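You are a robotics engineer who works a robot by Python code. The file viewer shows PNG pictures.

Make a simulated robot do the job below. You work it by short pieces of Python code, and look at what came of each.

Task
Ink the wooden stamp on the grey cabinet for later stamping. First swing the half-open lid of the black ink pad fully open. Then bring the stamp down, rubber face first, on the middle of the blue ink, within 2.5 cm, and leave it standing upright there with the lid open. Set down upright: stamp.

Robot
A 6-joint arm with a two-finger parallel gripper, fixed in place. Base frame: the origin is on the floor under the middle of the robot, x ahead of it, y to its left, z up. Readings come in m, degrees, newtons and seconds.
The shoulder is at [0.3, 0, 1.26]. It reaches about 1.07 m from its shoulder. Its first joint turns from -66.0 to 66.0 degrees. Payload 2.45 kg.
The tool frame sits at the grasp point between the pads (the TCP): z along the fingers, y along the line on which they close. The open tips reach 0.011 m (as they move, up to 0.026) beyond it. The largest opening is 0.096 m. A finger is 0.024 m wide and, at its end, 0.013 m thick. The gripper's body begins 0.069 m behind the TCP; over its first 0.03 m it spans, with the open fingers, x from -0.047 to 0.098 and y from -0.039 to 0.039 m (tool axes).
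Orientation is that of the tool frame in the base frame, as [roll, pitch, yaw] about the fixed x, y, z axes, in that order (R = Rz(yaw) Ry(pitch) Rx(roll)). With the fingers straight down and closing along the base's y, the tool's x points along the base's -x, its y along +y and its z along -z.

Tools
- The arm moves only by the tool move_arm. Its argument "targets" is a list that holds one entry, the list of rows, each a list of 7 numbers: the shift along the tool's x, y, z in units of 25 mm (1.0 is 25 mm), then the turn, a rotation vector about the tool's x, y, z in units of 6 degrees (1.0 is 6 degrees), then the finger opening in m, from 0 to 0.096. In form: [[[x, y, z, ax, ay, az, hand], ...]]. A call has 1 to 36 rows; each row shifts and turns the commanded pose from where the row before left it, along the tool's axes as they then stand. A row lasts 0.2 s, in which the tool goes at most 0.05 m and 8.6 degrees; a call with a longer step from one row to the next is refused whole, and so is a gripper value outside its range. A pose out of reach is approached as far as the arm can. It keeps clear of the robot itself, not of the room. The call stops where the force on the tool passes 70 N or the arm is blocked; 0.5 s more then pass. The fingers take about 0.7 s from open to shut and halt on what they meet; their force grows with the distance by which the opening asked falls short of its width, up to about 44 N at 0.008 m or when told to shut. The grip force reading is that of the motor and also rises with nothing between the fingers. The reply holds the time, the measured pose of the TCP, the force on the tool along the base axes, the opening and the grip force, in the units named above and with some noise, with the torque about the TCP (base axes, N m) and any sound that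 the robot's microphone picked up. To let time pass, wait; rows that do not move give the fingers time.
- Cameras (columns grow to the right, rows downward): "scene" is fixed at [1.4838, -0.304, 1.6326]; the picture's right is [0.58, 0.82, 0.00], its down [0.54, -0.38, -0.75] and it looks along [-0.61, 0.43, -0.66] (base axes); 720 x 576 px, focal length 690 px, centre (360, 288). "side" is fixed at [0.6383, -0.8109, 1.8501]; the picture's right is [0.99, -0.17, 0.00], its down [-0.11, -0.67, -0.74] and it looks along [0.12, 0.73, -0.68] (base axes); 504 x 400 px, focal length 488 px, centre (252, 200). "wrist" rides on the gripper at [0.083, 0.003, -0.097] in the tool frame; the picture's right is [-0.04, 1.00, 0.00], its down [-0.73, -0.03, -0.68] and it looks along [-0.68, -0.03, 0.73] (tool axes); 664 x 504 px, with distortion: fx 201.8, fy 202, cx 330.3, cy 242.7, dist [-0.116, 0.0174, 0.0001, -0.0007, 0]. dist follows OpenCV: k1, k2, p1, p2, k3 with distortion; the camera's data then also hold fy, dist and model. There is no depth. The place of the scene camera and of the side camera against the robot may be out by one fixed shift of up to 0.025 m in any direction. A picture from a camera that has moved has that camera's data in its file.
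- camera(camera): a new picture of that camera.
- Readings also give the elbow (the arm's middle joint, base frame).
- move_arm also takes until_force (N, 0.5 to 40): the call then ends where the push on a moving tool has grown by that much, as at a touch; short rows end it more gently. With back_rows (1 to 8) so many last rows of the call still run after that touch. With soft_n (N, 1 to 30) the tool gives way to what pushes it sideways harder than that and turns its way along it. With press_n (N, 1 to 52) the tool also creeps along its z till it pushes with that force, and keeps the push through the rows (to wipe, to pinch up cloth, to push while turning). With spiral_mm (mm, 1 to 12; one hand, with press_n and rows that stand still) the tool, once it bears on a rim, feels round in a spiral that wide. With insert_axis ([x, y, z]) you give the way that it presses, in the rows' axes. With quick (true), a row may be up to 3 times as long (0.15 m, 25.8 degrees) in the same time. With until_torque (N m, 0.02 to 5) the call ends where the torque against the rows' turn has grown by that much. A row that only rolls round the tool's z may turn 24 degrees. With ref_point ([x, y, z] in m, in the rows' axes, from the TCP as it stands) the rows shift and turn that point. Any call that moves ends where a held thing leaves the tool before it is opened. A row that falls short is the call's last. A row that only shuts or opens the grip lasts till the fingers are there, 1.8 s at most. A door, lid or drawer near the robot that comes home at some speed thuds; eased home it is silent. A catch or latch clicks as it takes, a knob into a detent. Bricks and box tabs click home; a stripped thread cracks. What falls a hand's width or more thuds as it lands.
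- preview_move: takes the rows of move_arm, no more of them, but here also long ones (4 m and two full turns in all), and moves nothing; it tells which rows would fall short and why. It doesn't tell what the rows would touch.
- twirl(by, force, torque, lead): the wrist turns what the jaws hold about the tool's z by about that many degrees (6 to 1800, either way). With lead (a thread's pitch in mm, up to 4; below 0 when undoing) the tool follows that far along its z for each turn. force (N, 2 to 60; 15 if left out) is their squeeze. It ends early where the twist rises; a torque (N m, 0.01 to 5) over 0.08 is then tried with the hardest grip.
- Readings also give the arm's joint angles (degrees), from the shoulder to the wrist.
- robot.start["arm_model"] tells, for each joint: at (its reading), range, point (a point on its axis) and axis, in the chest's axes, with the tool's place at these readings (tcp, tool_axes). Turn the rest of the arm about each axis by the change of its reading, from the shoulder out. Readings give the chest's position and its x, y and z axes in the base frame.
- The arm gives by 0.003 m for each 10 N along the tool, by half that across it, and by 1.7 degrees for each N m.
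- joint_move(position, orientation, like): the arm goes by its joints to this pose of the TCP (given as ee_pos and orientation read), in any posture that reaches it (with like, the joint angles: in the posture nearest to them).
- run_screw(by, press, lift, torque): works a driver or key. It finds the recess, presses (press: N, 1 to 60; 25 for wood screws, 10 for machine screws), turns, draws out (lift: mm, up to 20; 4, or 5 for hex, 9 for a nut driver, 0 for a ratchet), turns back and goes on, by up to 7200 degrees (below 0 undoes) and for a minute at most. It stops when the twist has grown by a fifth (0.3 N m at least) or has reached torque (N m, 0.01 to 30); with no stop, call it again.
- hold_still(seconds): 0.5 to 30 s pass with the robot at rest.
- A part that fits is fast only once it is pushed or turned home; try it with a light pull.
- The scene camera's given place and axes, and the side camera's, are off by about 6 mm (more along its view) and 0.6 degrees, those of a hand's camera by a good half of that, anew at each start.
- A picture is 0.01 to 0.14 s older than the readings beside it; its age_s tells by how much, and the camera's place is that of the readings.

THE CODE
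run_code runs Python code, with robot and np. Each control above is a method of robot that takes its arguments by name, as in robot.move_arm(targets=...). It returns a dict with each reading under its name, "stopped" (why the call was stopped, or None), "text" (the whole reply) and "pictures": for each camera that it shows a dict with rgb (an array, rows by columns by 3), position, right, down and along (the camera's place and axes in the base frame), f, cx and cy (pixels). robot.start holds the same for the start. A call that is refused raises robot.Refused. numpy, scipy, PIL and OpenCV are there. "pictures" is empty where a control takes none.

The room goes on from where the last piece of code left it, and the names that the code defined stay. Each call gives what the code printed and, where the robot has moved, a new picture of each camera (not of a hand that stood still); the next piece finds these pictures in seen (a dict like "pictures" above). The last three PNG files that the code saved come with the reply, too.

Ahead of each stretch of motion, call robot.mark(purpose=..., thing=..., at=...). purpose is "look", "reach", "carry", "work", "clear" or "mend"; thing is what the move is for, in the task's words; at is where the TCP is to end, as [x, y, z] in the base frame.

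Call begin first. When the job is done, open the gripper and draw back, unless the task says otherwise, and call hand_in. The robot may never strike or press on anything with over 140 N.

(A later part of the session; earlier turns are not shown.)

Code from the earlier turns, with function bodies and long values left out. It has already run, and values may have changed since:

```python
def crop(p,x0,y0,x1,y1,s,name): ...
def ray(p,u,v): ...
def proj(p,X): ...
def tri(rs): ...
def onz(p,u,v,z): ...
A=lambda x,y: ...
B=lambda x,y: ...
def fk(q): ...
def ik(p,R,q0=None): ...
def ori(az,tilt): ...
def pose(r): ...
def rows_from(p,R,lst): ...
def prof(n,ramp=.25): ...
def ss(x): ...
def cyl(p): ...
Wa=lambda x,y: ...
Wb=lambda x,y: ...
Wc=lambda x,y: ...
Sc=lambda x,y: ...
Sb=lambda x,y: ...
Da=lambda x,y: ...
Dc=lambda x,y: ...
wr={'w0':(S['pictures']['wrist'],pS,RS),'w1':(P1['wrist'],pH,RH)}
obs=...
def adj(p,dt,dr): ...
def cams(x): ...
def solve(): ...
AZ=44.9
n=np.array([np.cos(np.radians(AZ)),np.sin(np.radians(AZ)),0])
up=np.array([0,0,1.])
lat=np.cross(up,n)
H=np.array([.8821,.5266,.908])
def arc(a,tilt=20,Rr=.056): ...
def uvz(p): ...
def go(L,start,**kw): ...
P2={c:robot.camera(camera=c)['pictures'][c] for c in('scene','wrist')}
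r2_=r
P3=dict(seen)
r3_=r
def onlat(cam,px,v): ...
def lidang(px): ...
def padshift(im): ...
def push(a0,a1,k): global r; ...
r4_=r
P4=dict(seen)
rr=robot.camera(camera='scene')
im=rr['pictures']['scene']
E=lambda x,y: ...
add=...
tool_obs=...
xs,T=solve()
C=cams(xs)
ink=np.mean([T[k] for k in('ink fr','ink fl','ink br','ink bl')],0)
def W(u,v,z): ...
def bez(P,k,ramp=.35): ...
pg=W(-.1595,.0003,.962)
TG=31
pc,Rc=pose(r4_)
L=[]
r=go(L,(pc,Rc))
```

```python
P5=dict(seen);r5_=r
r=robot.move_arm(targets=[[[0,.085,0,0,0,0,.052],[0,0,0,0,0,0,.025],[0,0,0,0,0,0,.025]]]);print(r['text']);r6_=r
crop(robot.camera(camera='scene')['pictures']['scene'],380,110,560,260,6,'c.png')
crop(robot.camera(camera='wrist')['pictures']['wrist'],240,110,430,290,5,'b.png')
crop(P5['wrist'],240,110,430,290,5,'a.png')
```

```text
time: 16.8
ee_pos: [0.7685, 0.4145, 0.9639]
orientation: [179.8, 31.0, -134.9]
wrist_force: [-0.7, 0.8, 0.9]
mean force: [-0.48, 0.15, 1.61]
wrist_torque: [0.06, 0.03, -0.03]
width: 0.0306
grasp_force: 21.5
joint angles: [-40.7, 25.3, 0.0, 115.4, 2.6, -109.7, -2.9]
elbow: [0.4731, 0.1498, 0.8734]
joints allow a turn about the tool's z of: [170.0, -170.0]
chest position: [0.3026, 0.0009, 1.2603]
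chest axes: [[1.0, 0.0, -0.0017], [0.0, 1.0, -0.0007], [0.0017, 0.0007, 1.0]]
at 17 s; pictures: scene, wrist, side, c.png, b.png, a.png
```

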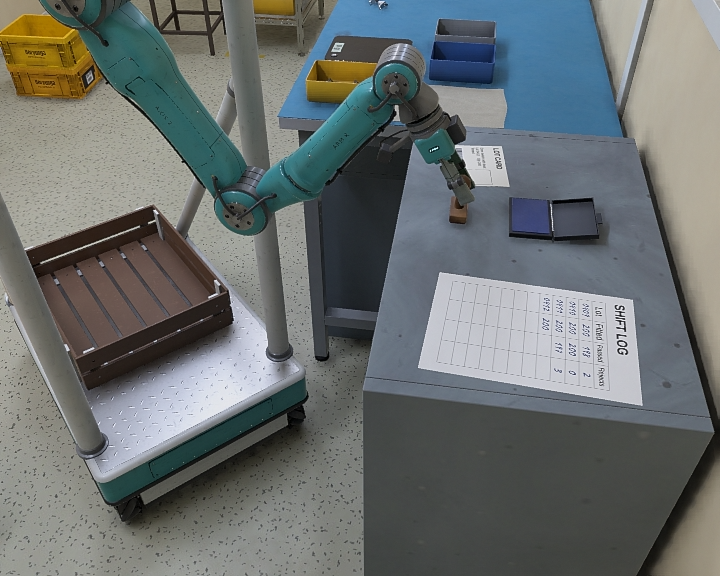

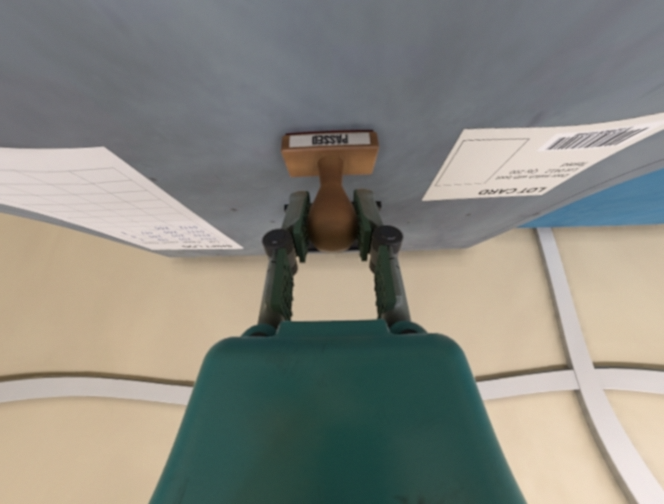

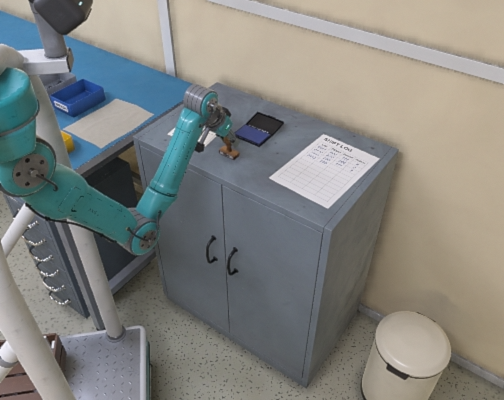

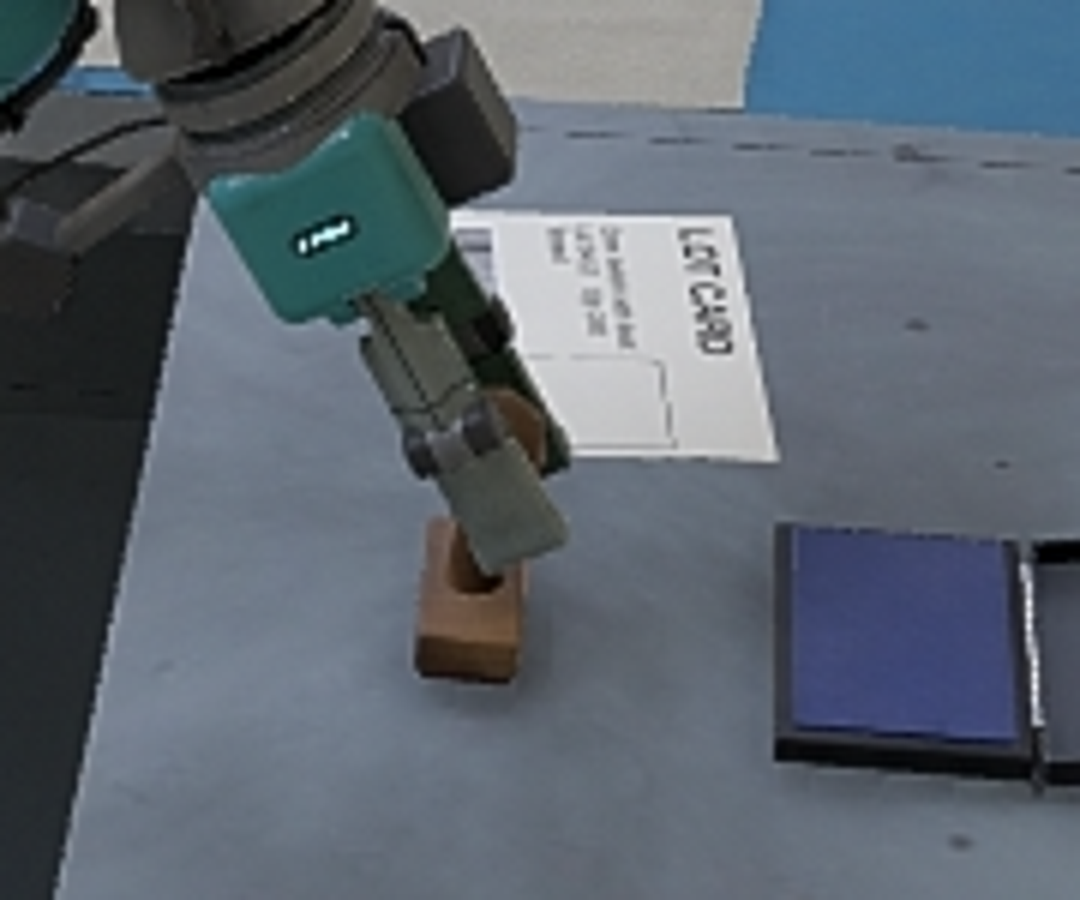

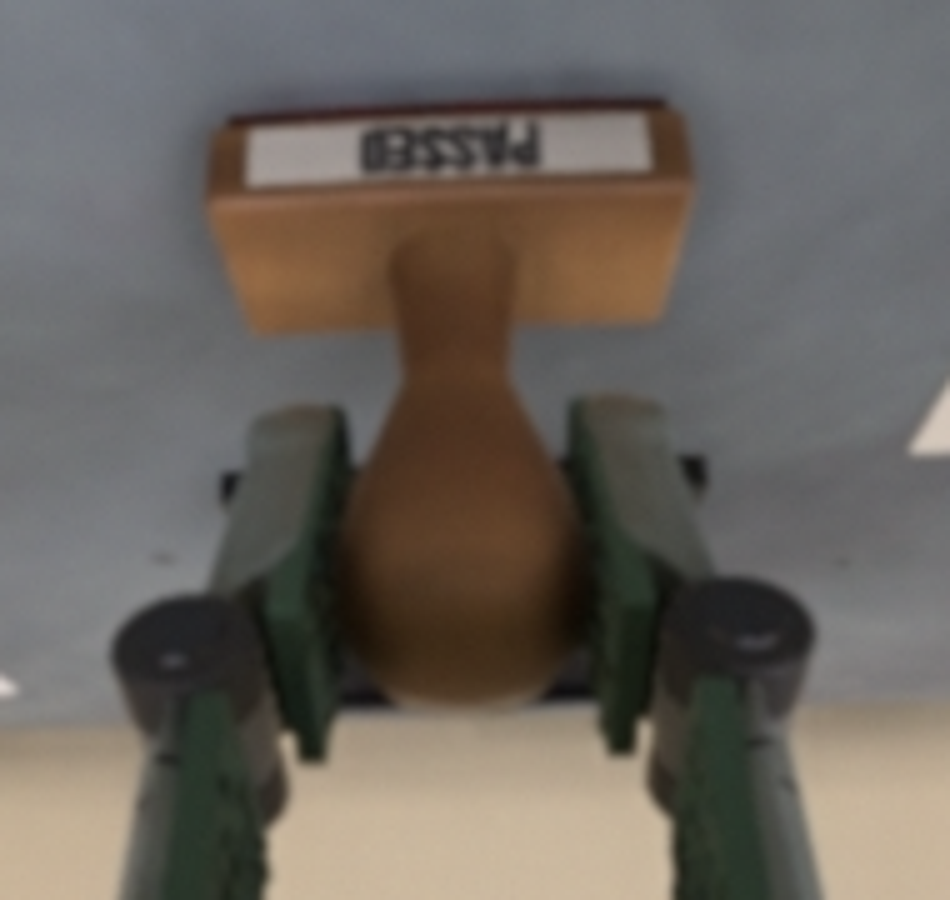

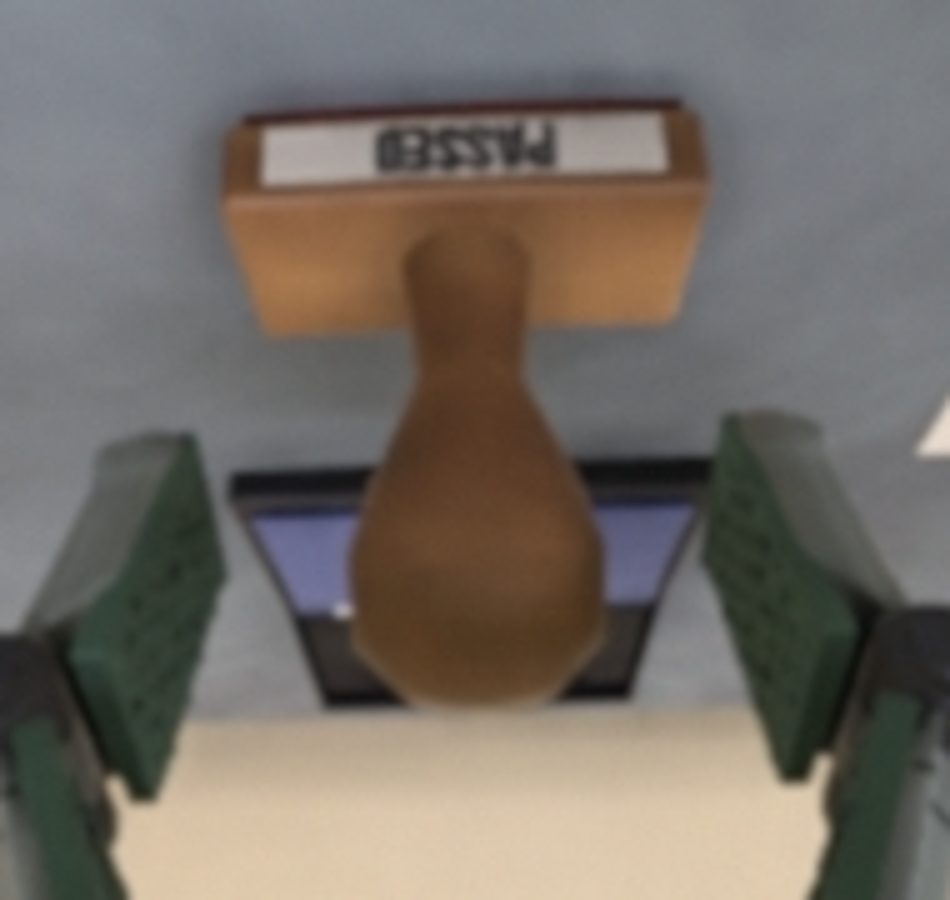

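```python
pc,Rc=pose(r6_)
d=W(-.035,.001,0)-W(-.159,.0,0)
pe=pc+d+up*.022
L=[(p,Rc,.025) for p,s in bez([pc,pc+up*.045+n*.004,pe+up*.032-n*.004,pe],10)]
for p,R,w in L: print(uvz(p),ik(p,R)[5].round(1))
robot.mark(purpose='carry',thing='wooden stamp',at=(pc+d+up*.010).tolist())
r=go(L,(pc,Rc));print(uvz(r['ee_pos']));r7_=r
crop(robot.camera(camera='scene')['pictures']['scene'],440,110,620,260,6,'c.png')
crop(robot.camera(camera='wrist')['pictures']['wrist'],230,70,440,290,5,'b.png')
```

```text
[-0.1588  0.0008  0.9682] -110.1
[-0.1532  0.0008  0.9792] -111.1
[-0.1396  0.0009  0.9905] -111.3
[-0.1215  0.0011  0.9985] -110.7
[-0.1022  0.0012  1.0031] -109.5
[-0.0825  0.0014  1.0049] -107.8
[-0.0627  0.0016  1.0037] -105.8
[-0.0457  0.0017  0.9984] -103.5
[-0.0369  0.0018  0.9901] -101.7
[-0.0356  0.0018  0.9859] -101.2
None 19.3 [0.8565, 0.5014, 0.9848] [179.9, 31.1, -134.8] [-0.8, 0.0, -0.3] 0.0306 20.9 []
[-0.0359  0.0002  0.9848]
at 19 s; pictures: scene, wrist, side, c.png, b.png
```

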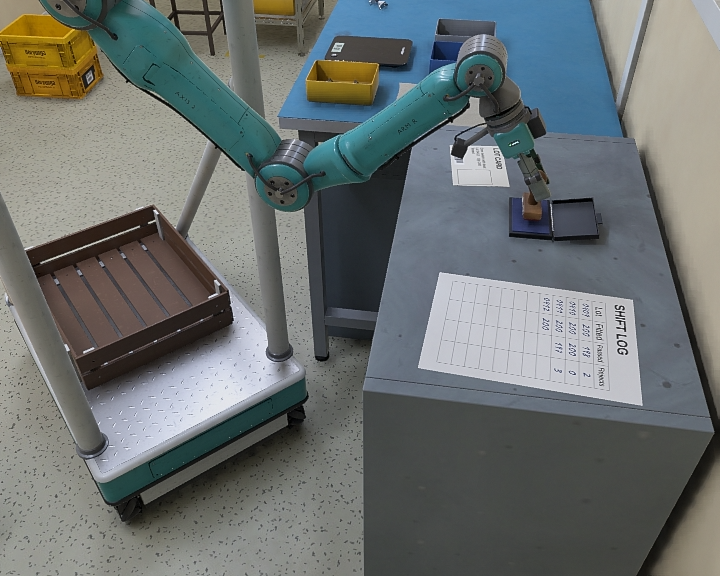

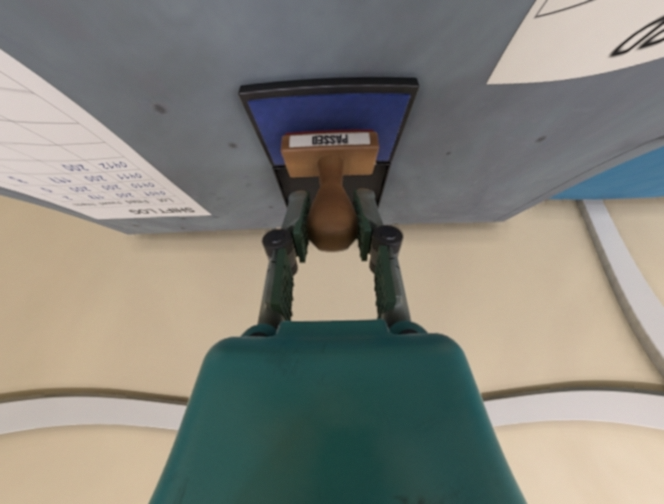

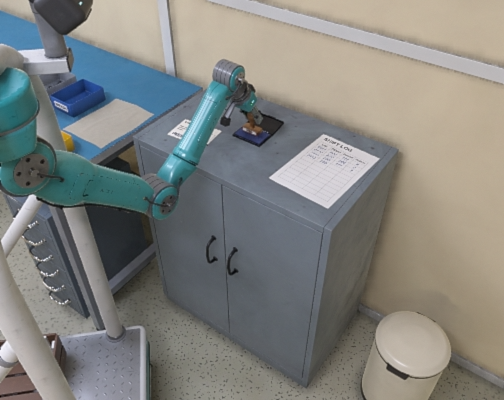

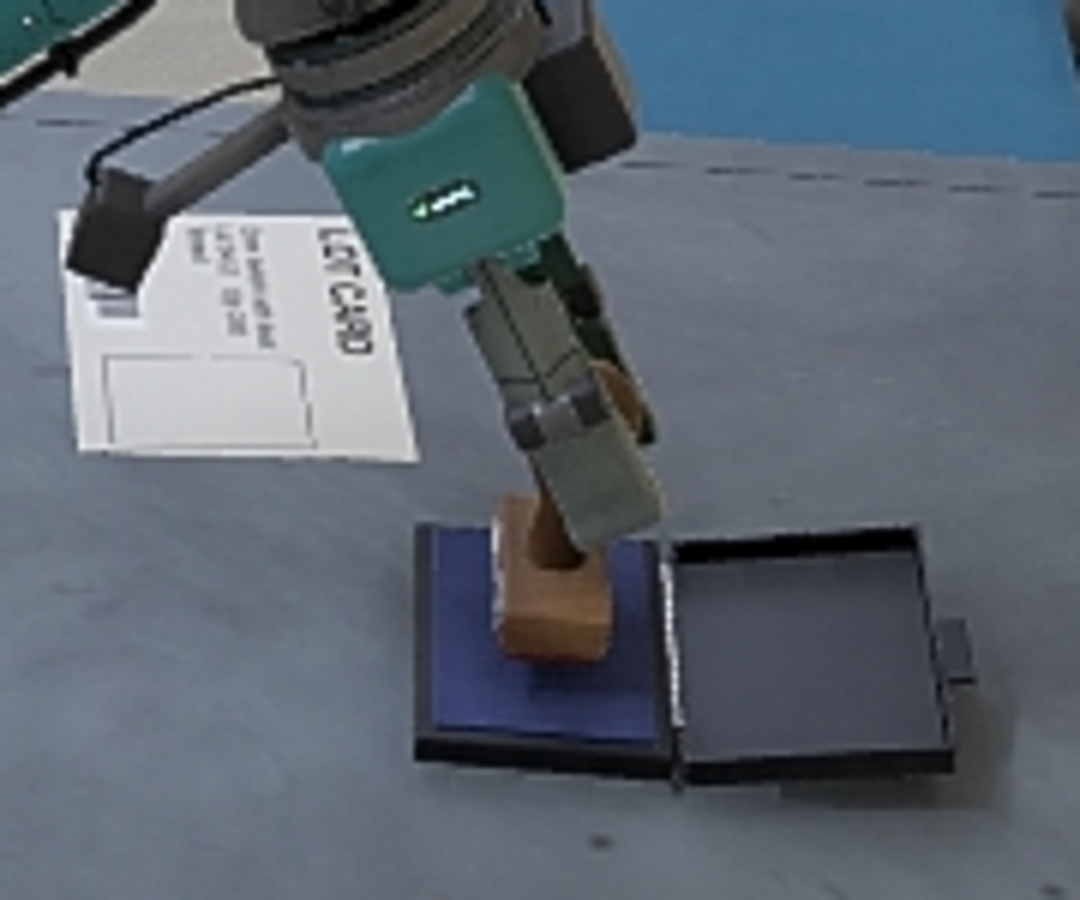

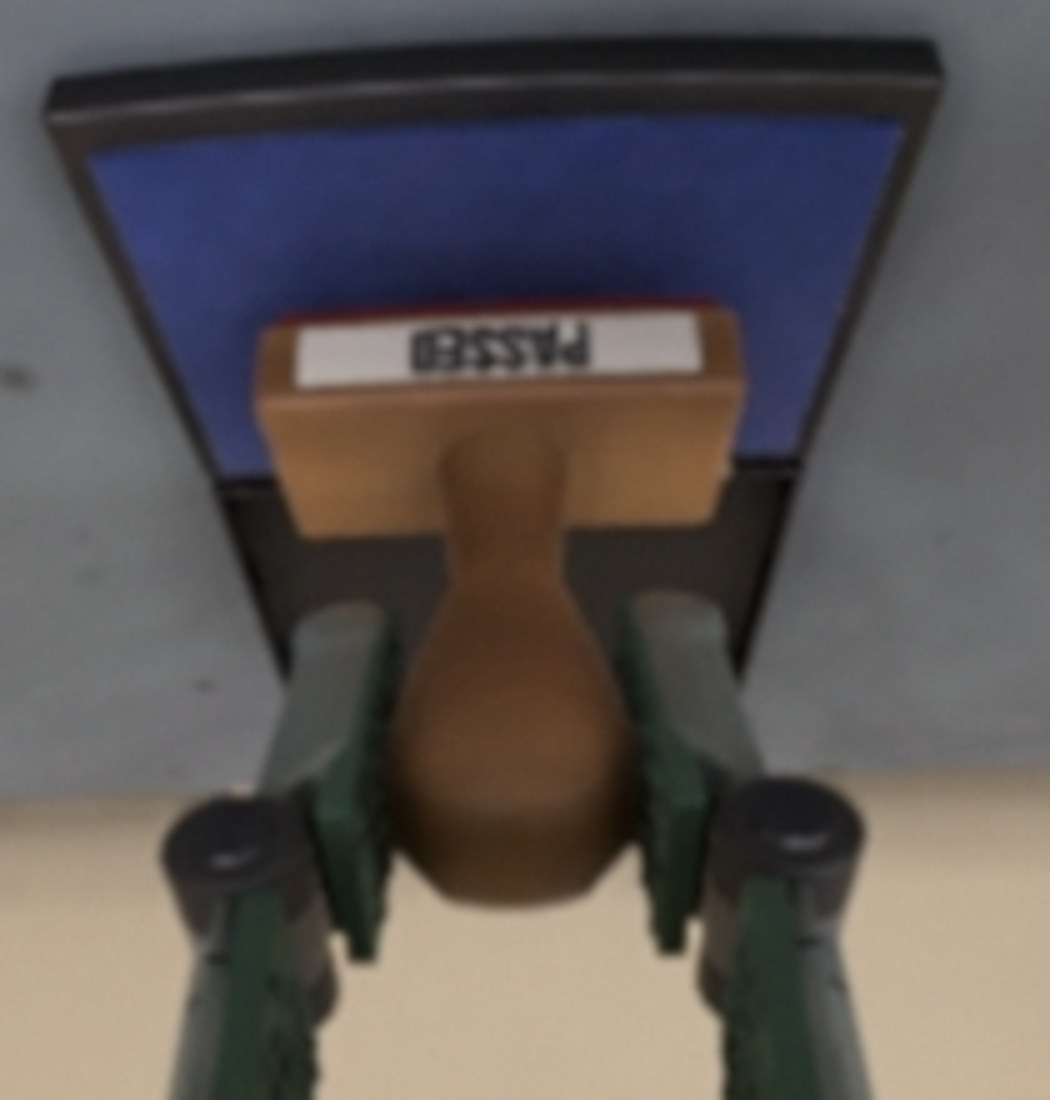

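```python
pc,Rc=pose(r7_)
L=[(pc-up*z,Rc,.025) for z in np.cumsum([.004,.004,.002,.002,.0015,.0015,.0015,.0015])]
r=go(L,(pc,Rc),until_force=4);print(r['text']);print(uvz(r['ee_pos']));r8_=r
crop(robot.camera(camera='scene')['pictures']['scene'],440,110,620,260,6,'c.png')
crop(robot.camera(camera='wrist')['pictures']['wrist'],230,70,440,290,5,'b.png')
```

```text
stopped in row 6: the force on the tool changed by as much as was asked; the commanded pose now lies on the row's line, as far along as the tool got 20.9 [0.8558, 0.5024, 0.9739] [179.9, 31.0, -134.9] [-0.7, -0.8, 0.0] 0.0306 21.6 []
time: 20.9
ee_pos: [0.8558, 0.5024, 0.9739]
orientation: [179.9, 31.0, -134.9]
wrist_force: [-0.7, -0.8, 0.0]
wrist_torque: [0.06, 0.01, 0.01]
width: 0.0306
grasp_force: 21.6
joint angles: [-41.6, 38.5, 0.0, 92.7, 2.0, -100.2, -2.7]
elbow: [0.5319, 0.2039, 0.9372]
joints allow a turn about the tool's z of: [170.0, -170.0]
chest position: [0.3028, 0.0011, 1.2603]
chest axes: [[1.0, 0.0, -0.0019], [0.0, 1.0, -0.0008], [0.0019, 0.0008, 1.0]]
stopped in row 6: the force on the tool changed by as much as was asked; the commanded pose now lies on the row's line, as far along as the tool got
[-0.0357  0.0014  0.9739]
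at 21 s; pictures: scene, wrist, side, c.png, b.png
```

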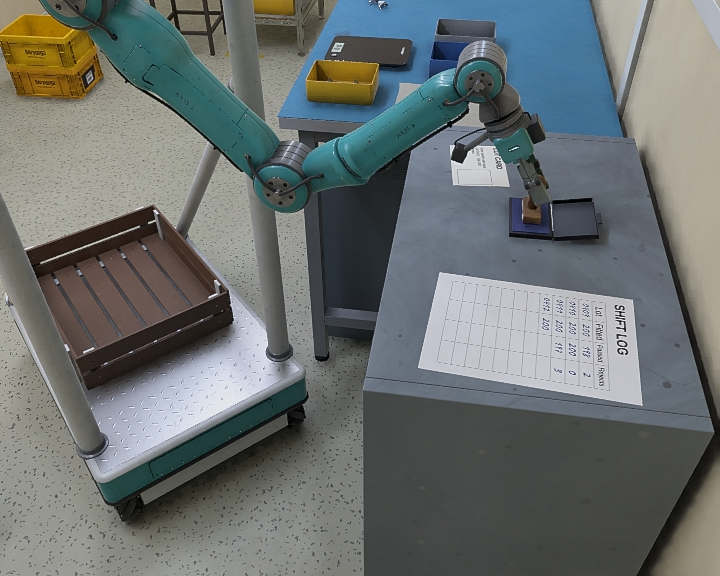

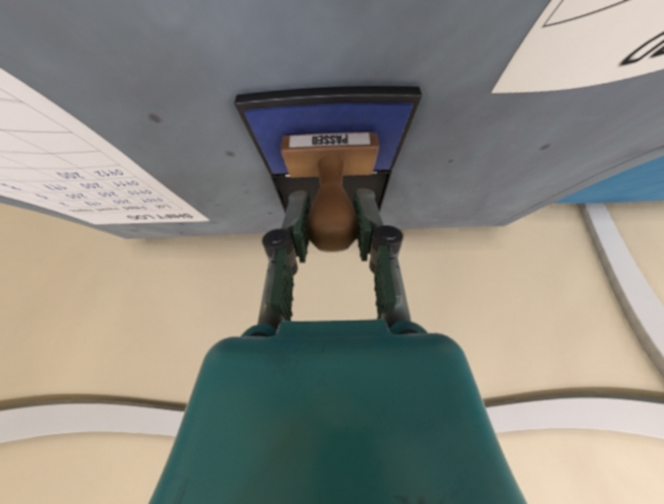

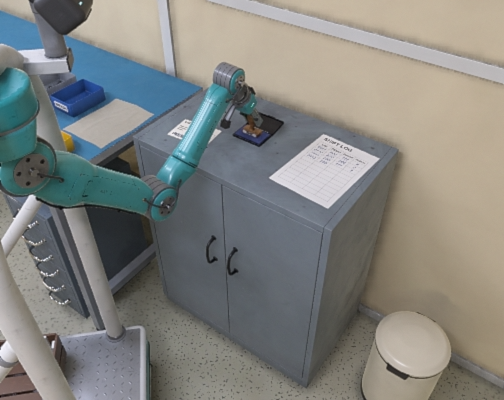

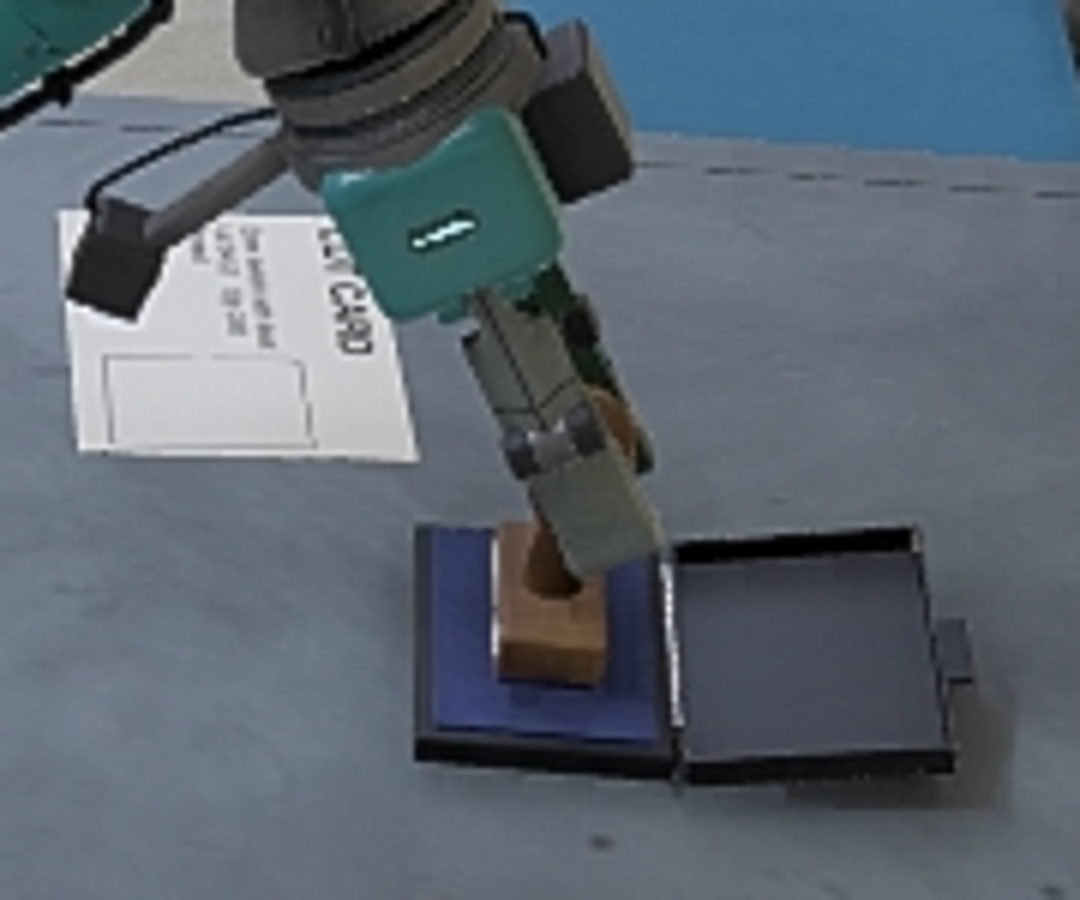

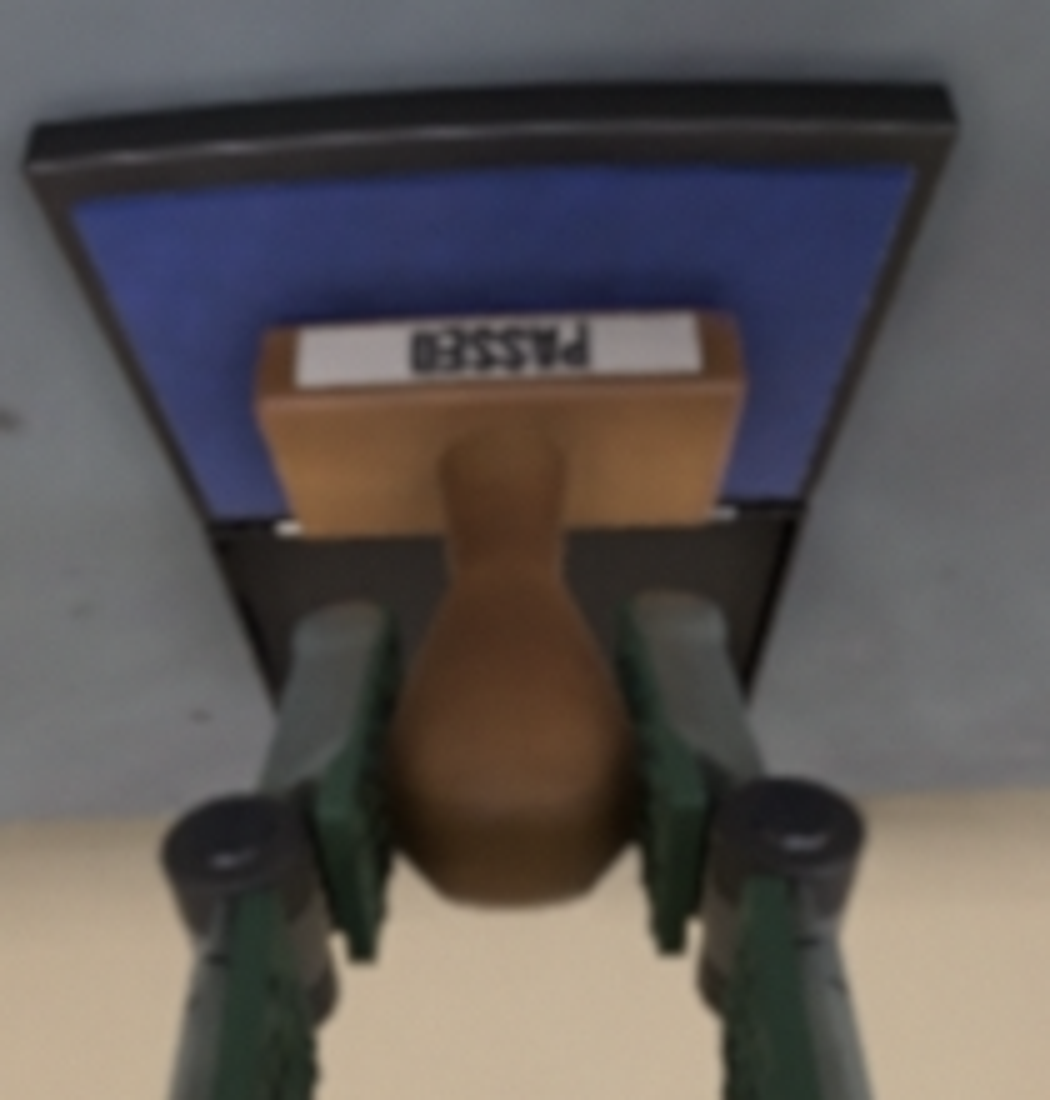

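```python
pc,Rc=pose(r8_)
pe=pc+up*.105-n*.045
L=[(pc,Rc,.07)]
for s in prof(7,.4):
    R=ori(AZ,31+4*s);p=pc+(pe-pc)*s;L.append((p,R,.07));print(ik(p,R)[5].round(1))
robot.mark(purpose='clear',thing='wooden stamp',at=pe.tolist())
r=go(L,(pc,Rc));print(r['text'])
im=robot.camera(camera='scene')['pictures']['scene'];crop(im,490,150,620,260,8,'c.png')
crop(robot.camera(camera='side')['pictures']['side'],210,85,300,160,12,'b.png')
print('expected knob px',(proj(C['sc'],np.r_[ink[:2],.972])[0]-[490,150])*8,(proj(C['sd'],np.r_[ink[:2],.972])[0]-[210,85])*12)
```

```text
-100.6
-102.4
-104.7
-107.1
-109.4
-111.1
-111.7
None 23.5 [0.8224, 0.4707, 1.0803] [179.7, 34.8, -135.3] [-0.1, -0.8, -0.6] 0.069 0.1 []
time: 23.5
ee_pos: [0.8224, 0.4707, 1.0803]
orientation: [179.7, 34.8, -135.3]
wrist_force: [-0.1, -0.8, -0.6]
wrist_torque: [-0.01, 0.02, -0.03]
width: 0.069
grasp_force: 0.1
joint angles: [-41.3, 41.6, 0.0, 105.6, 2.4, -112.3, -1.9]
elbow: [0.5453, 0.2154, 0.9514]
joints allow a turn about the tool's z of: [170.0, -170.0]
chest position: [0.3027, 0.001, 1.2603]
chest axes: [[1.0, 0.0, -0.0018], [0.0, 1.0, -0.0008], [0.0018, 0.0008, 1.0]]
expected knob px [370.8269 276.0576] [503.7931 391.7627]
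at 24 s; pictures: scene, wrist, side, c.png, b.png
```

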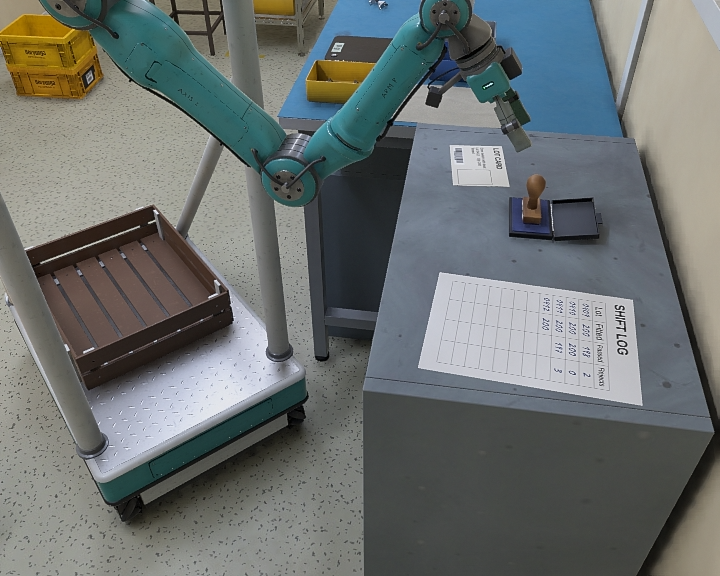

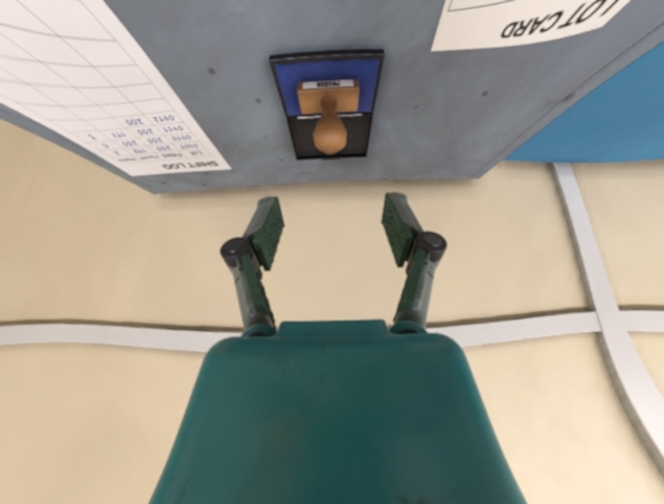

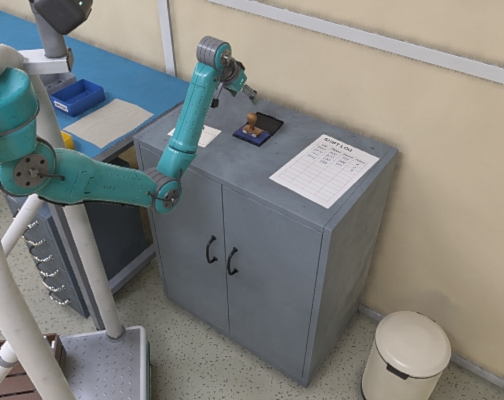

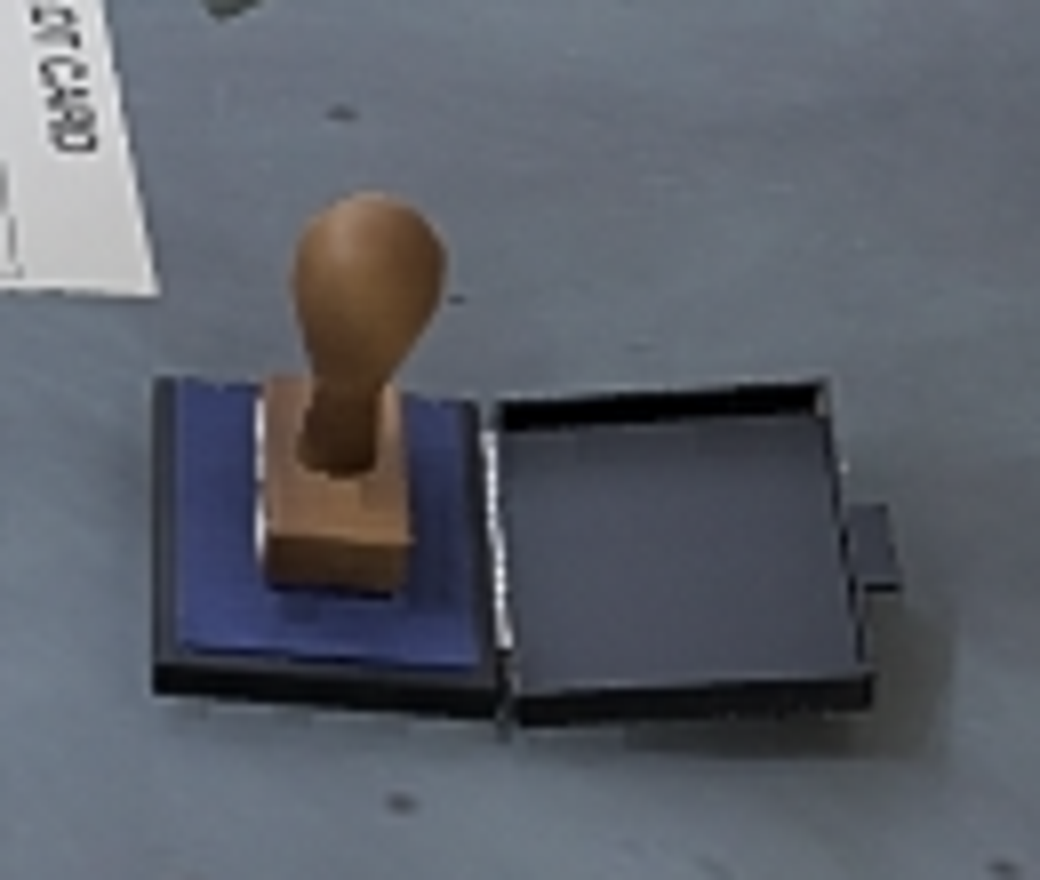

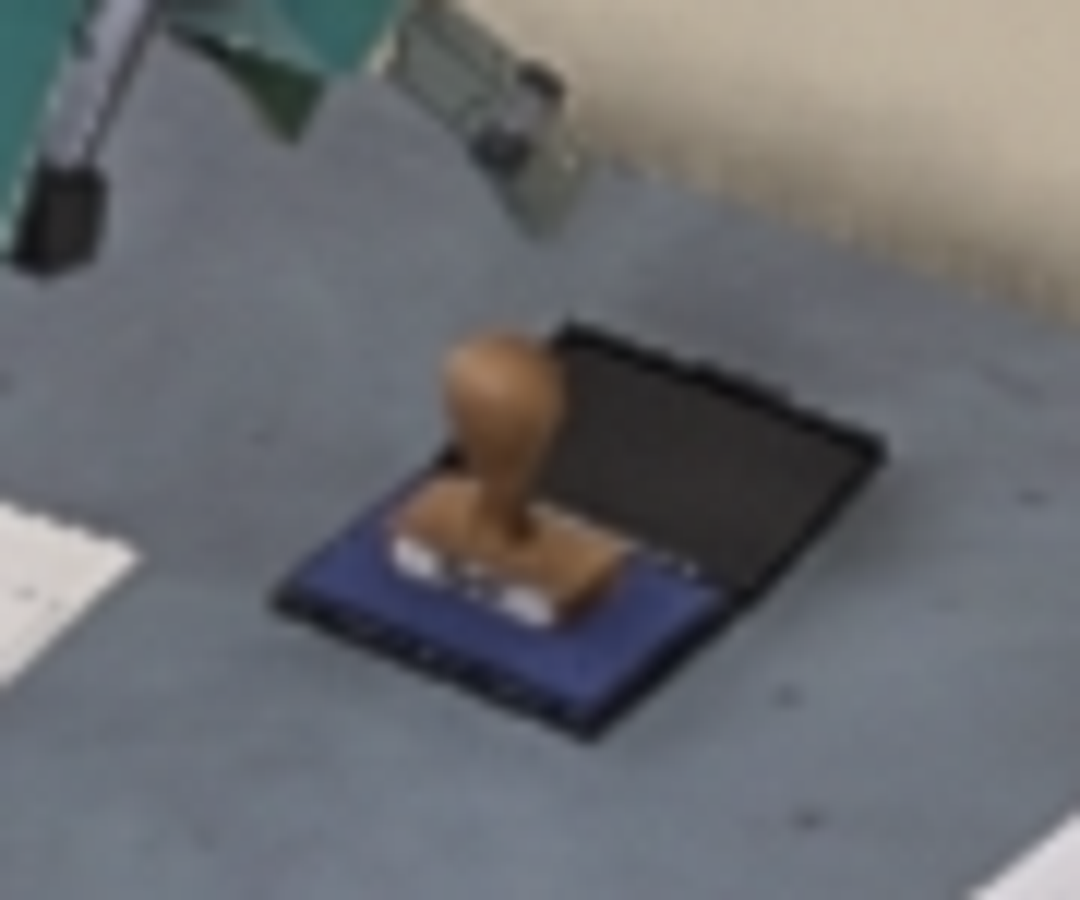

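Request:
hand_in()

```text
Handed in.
```

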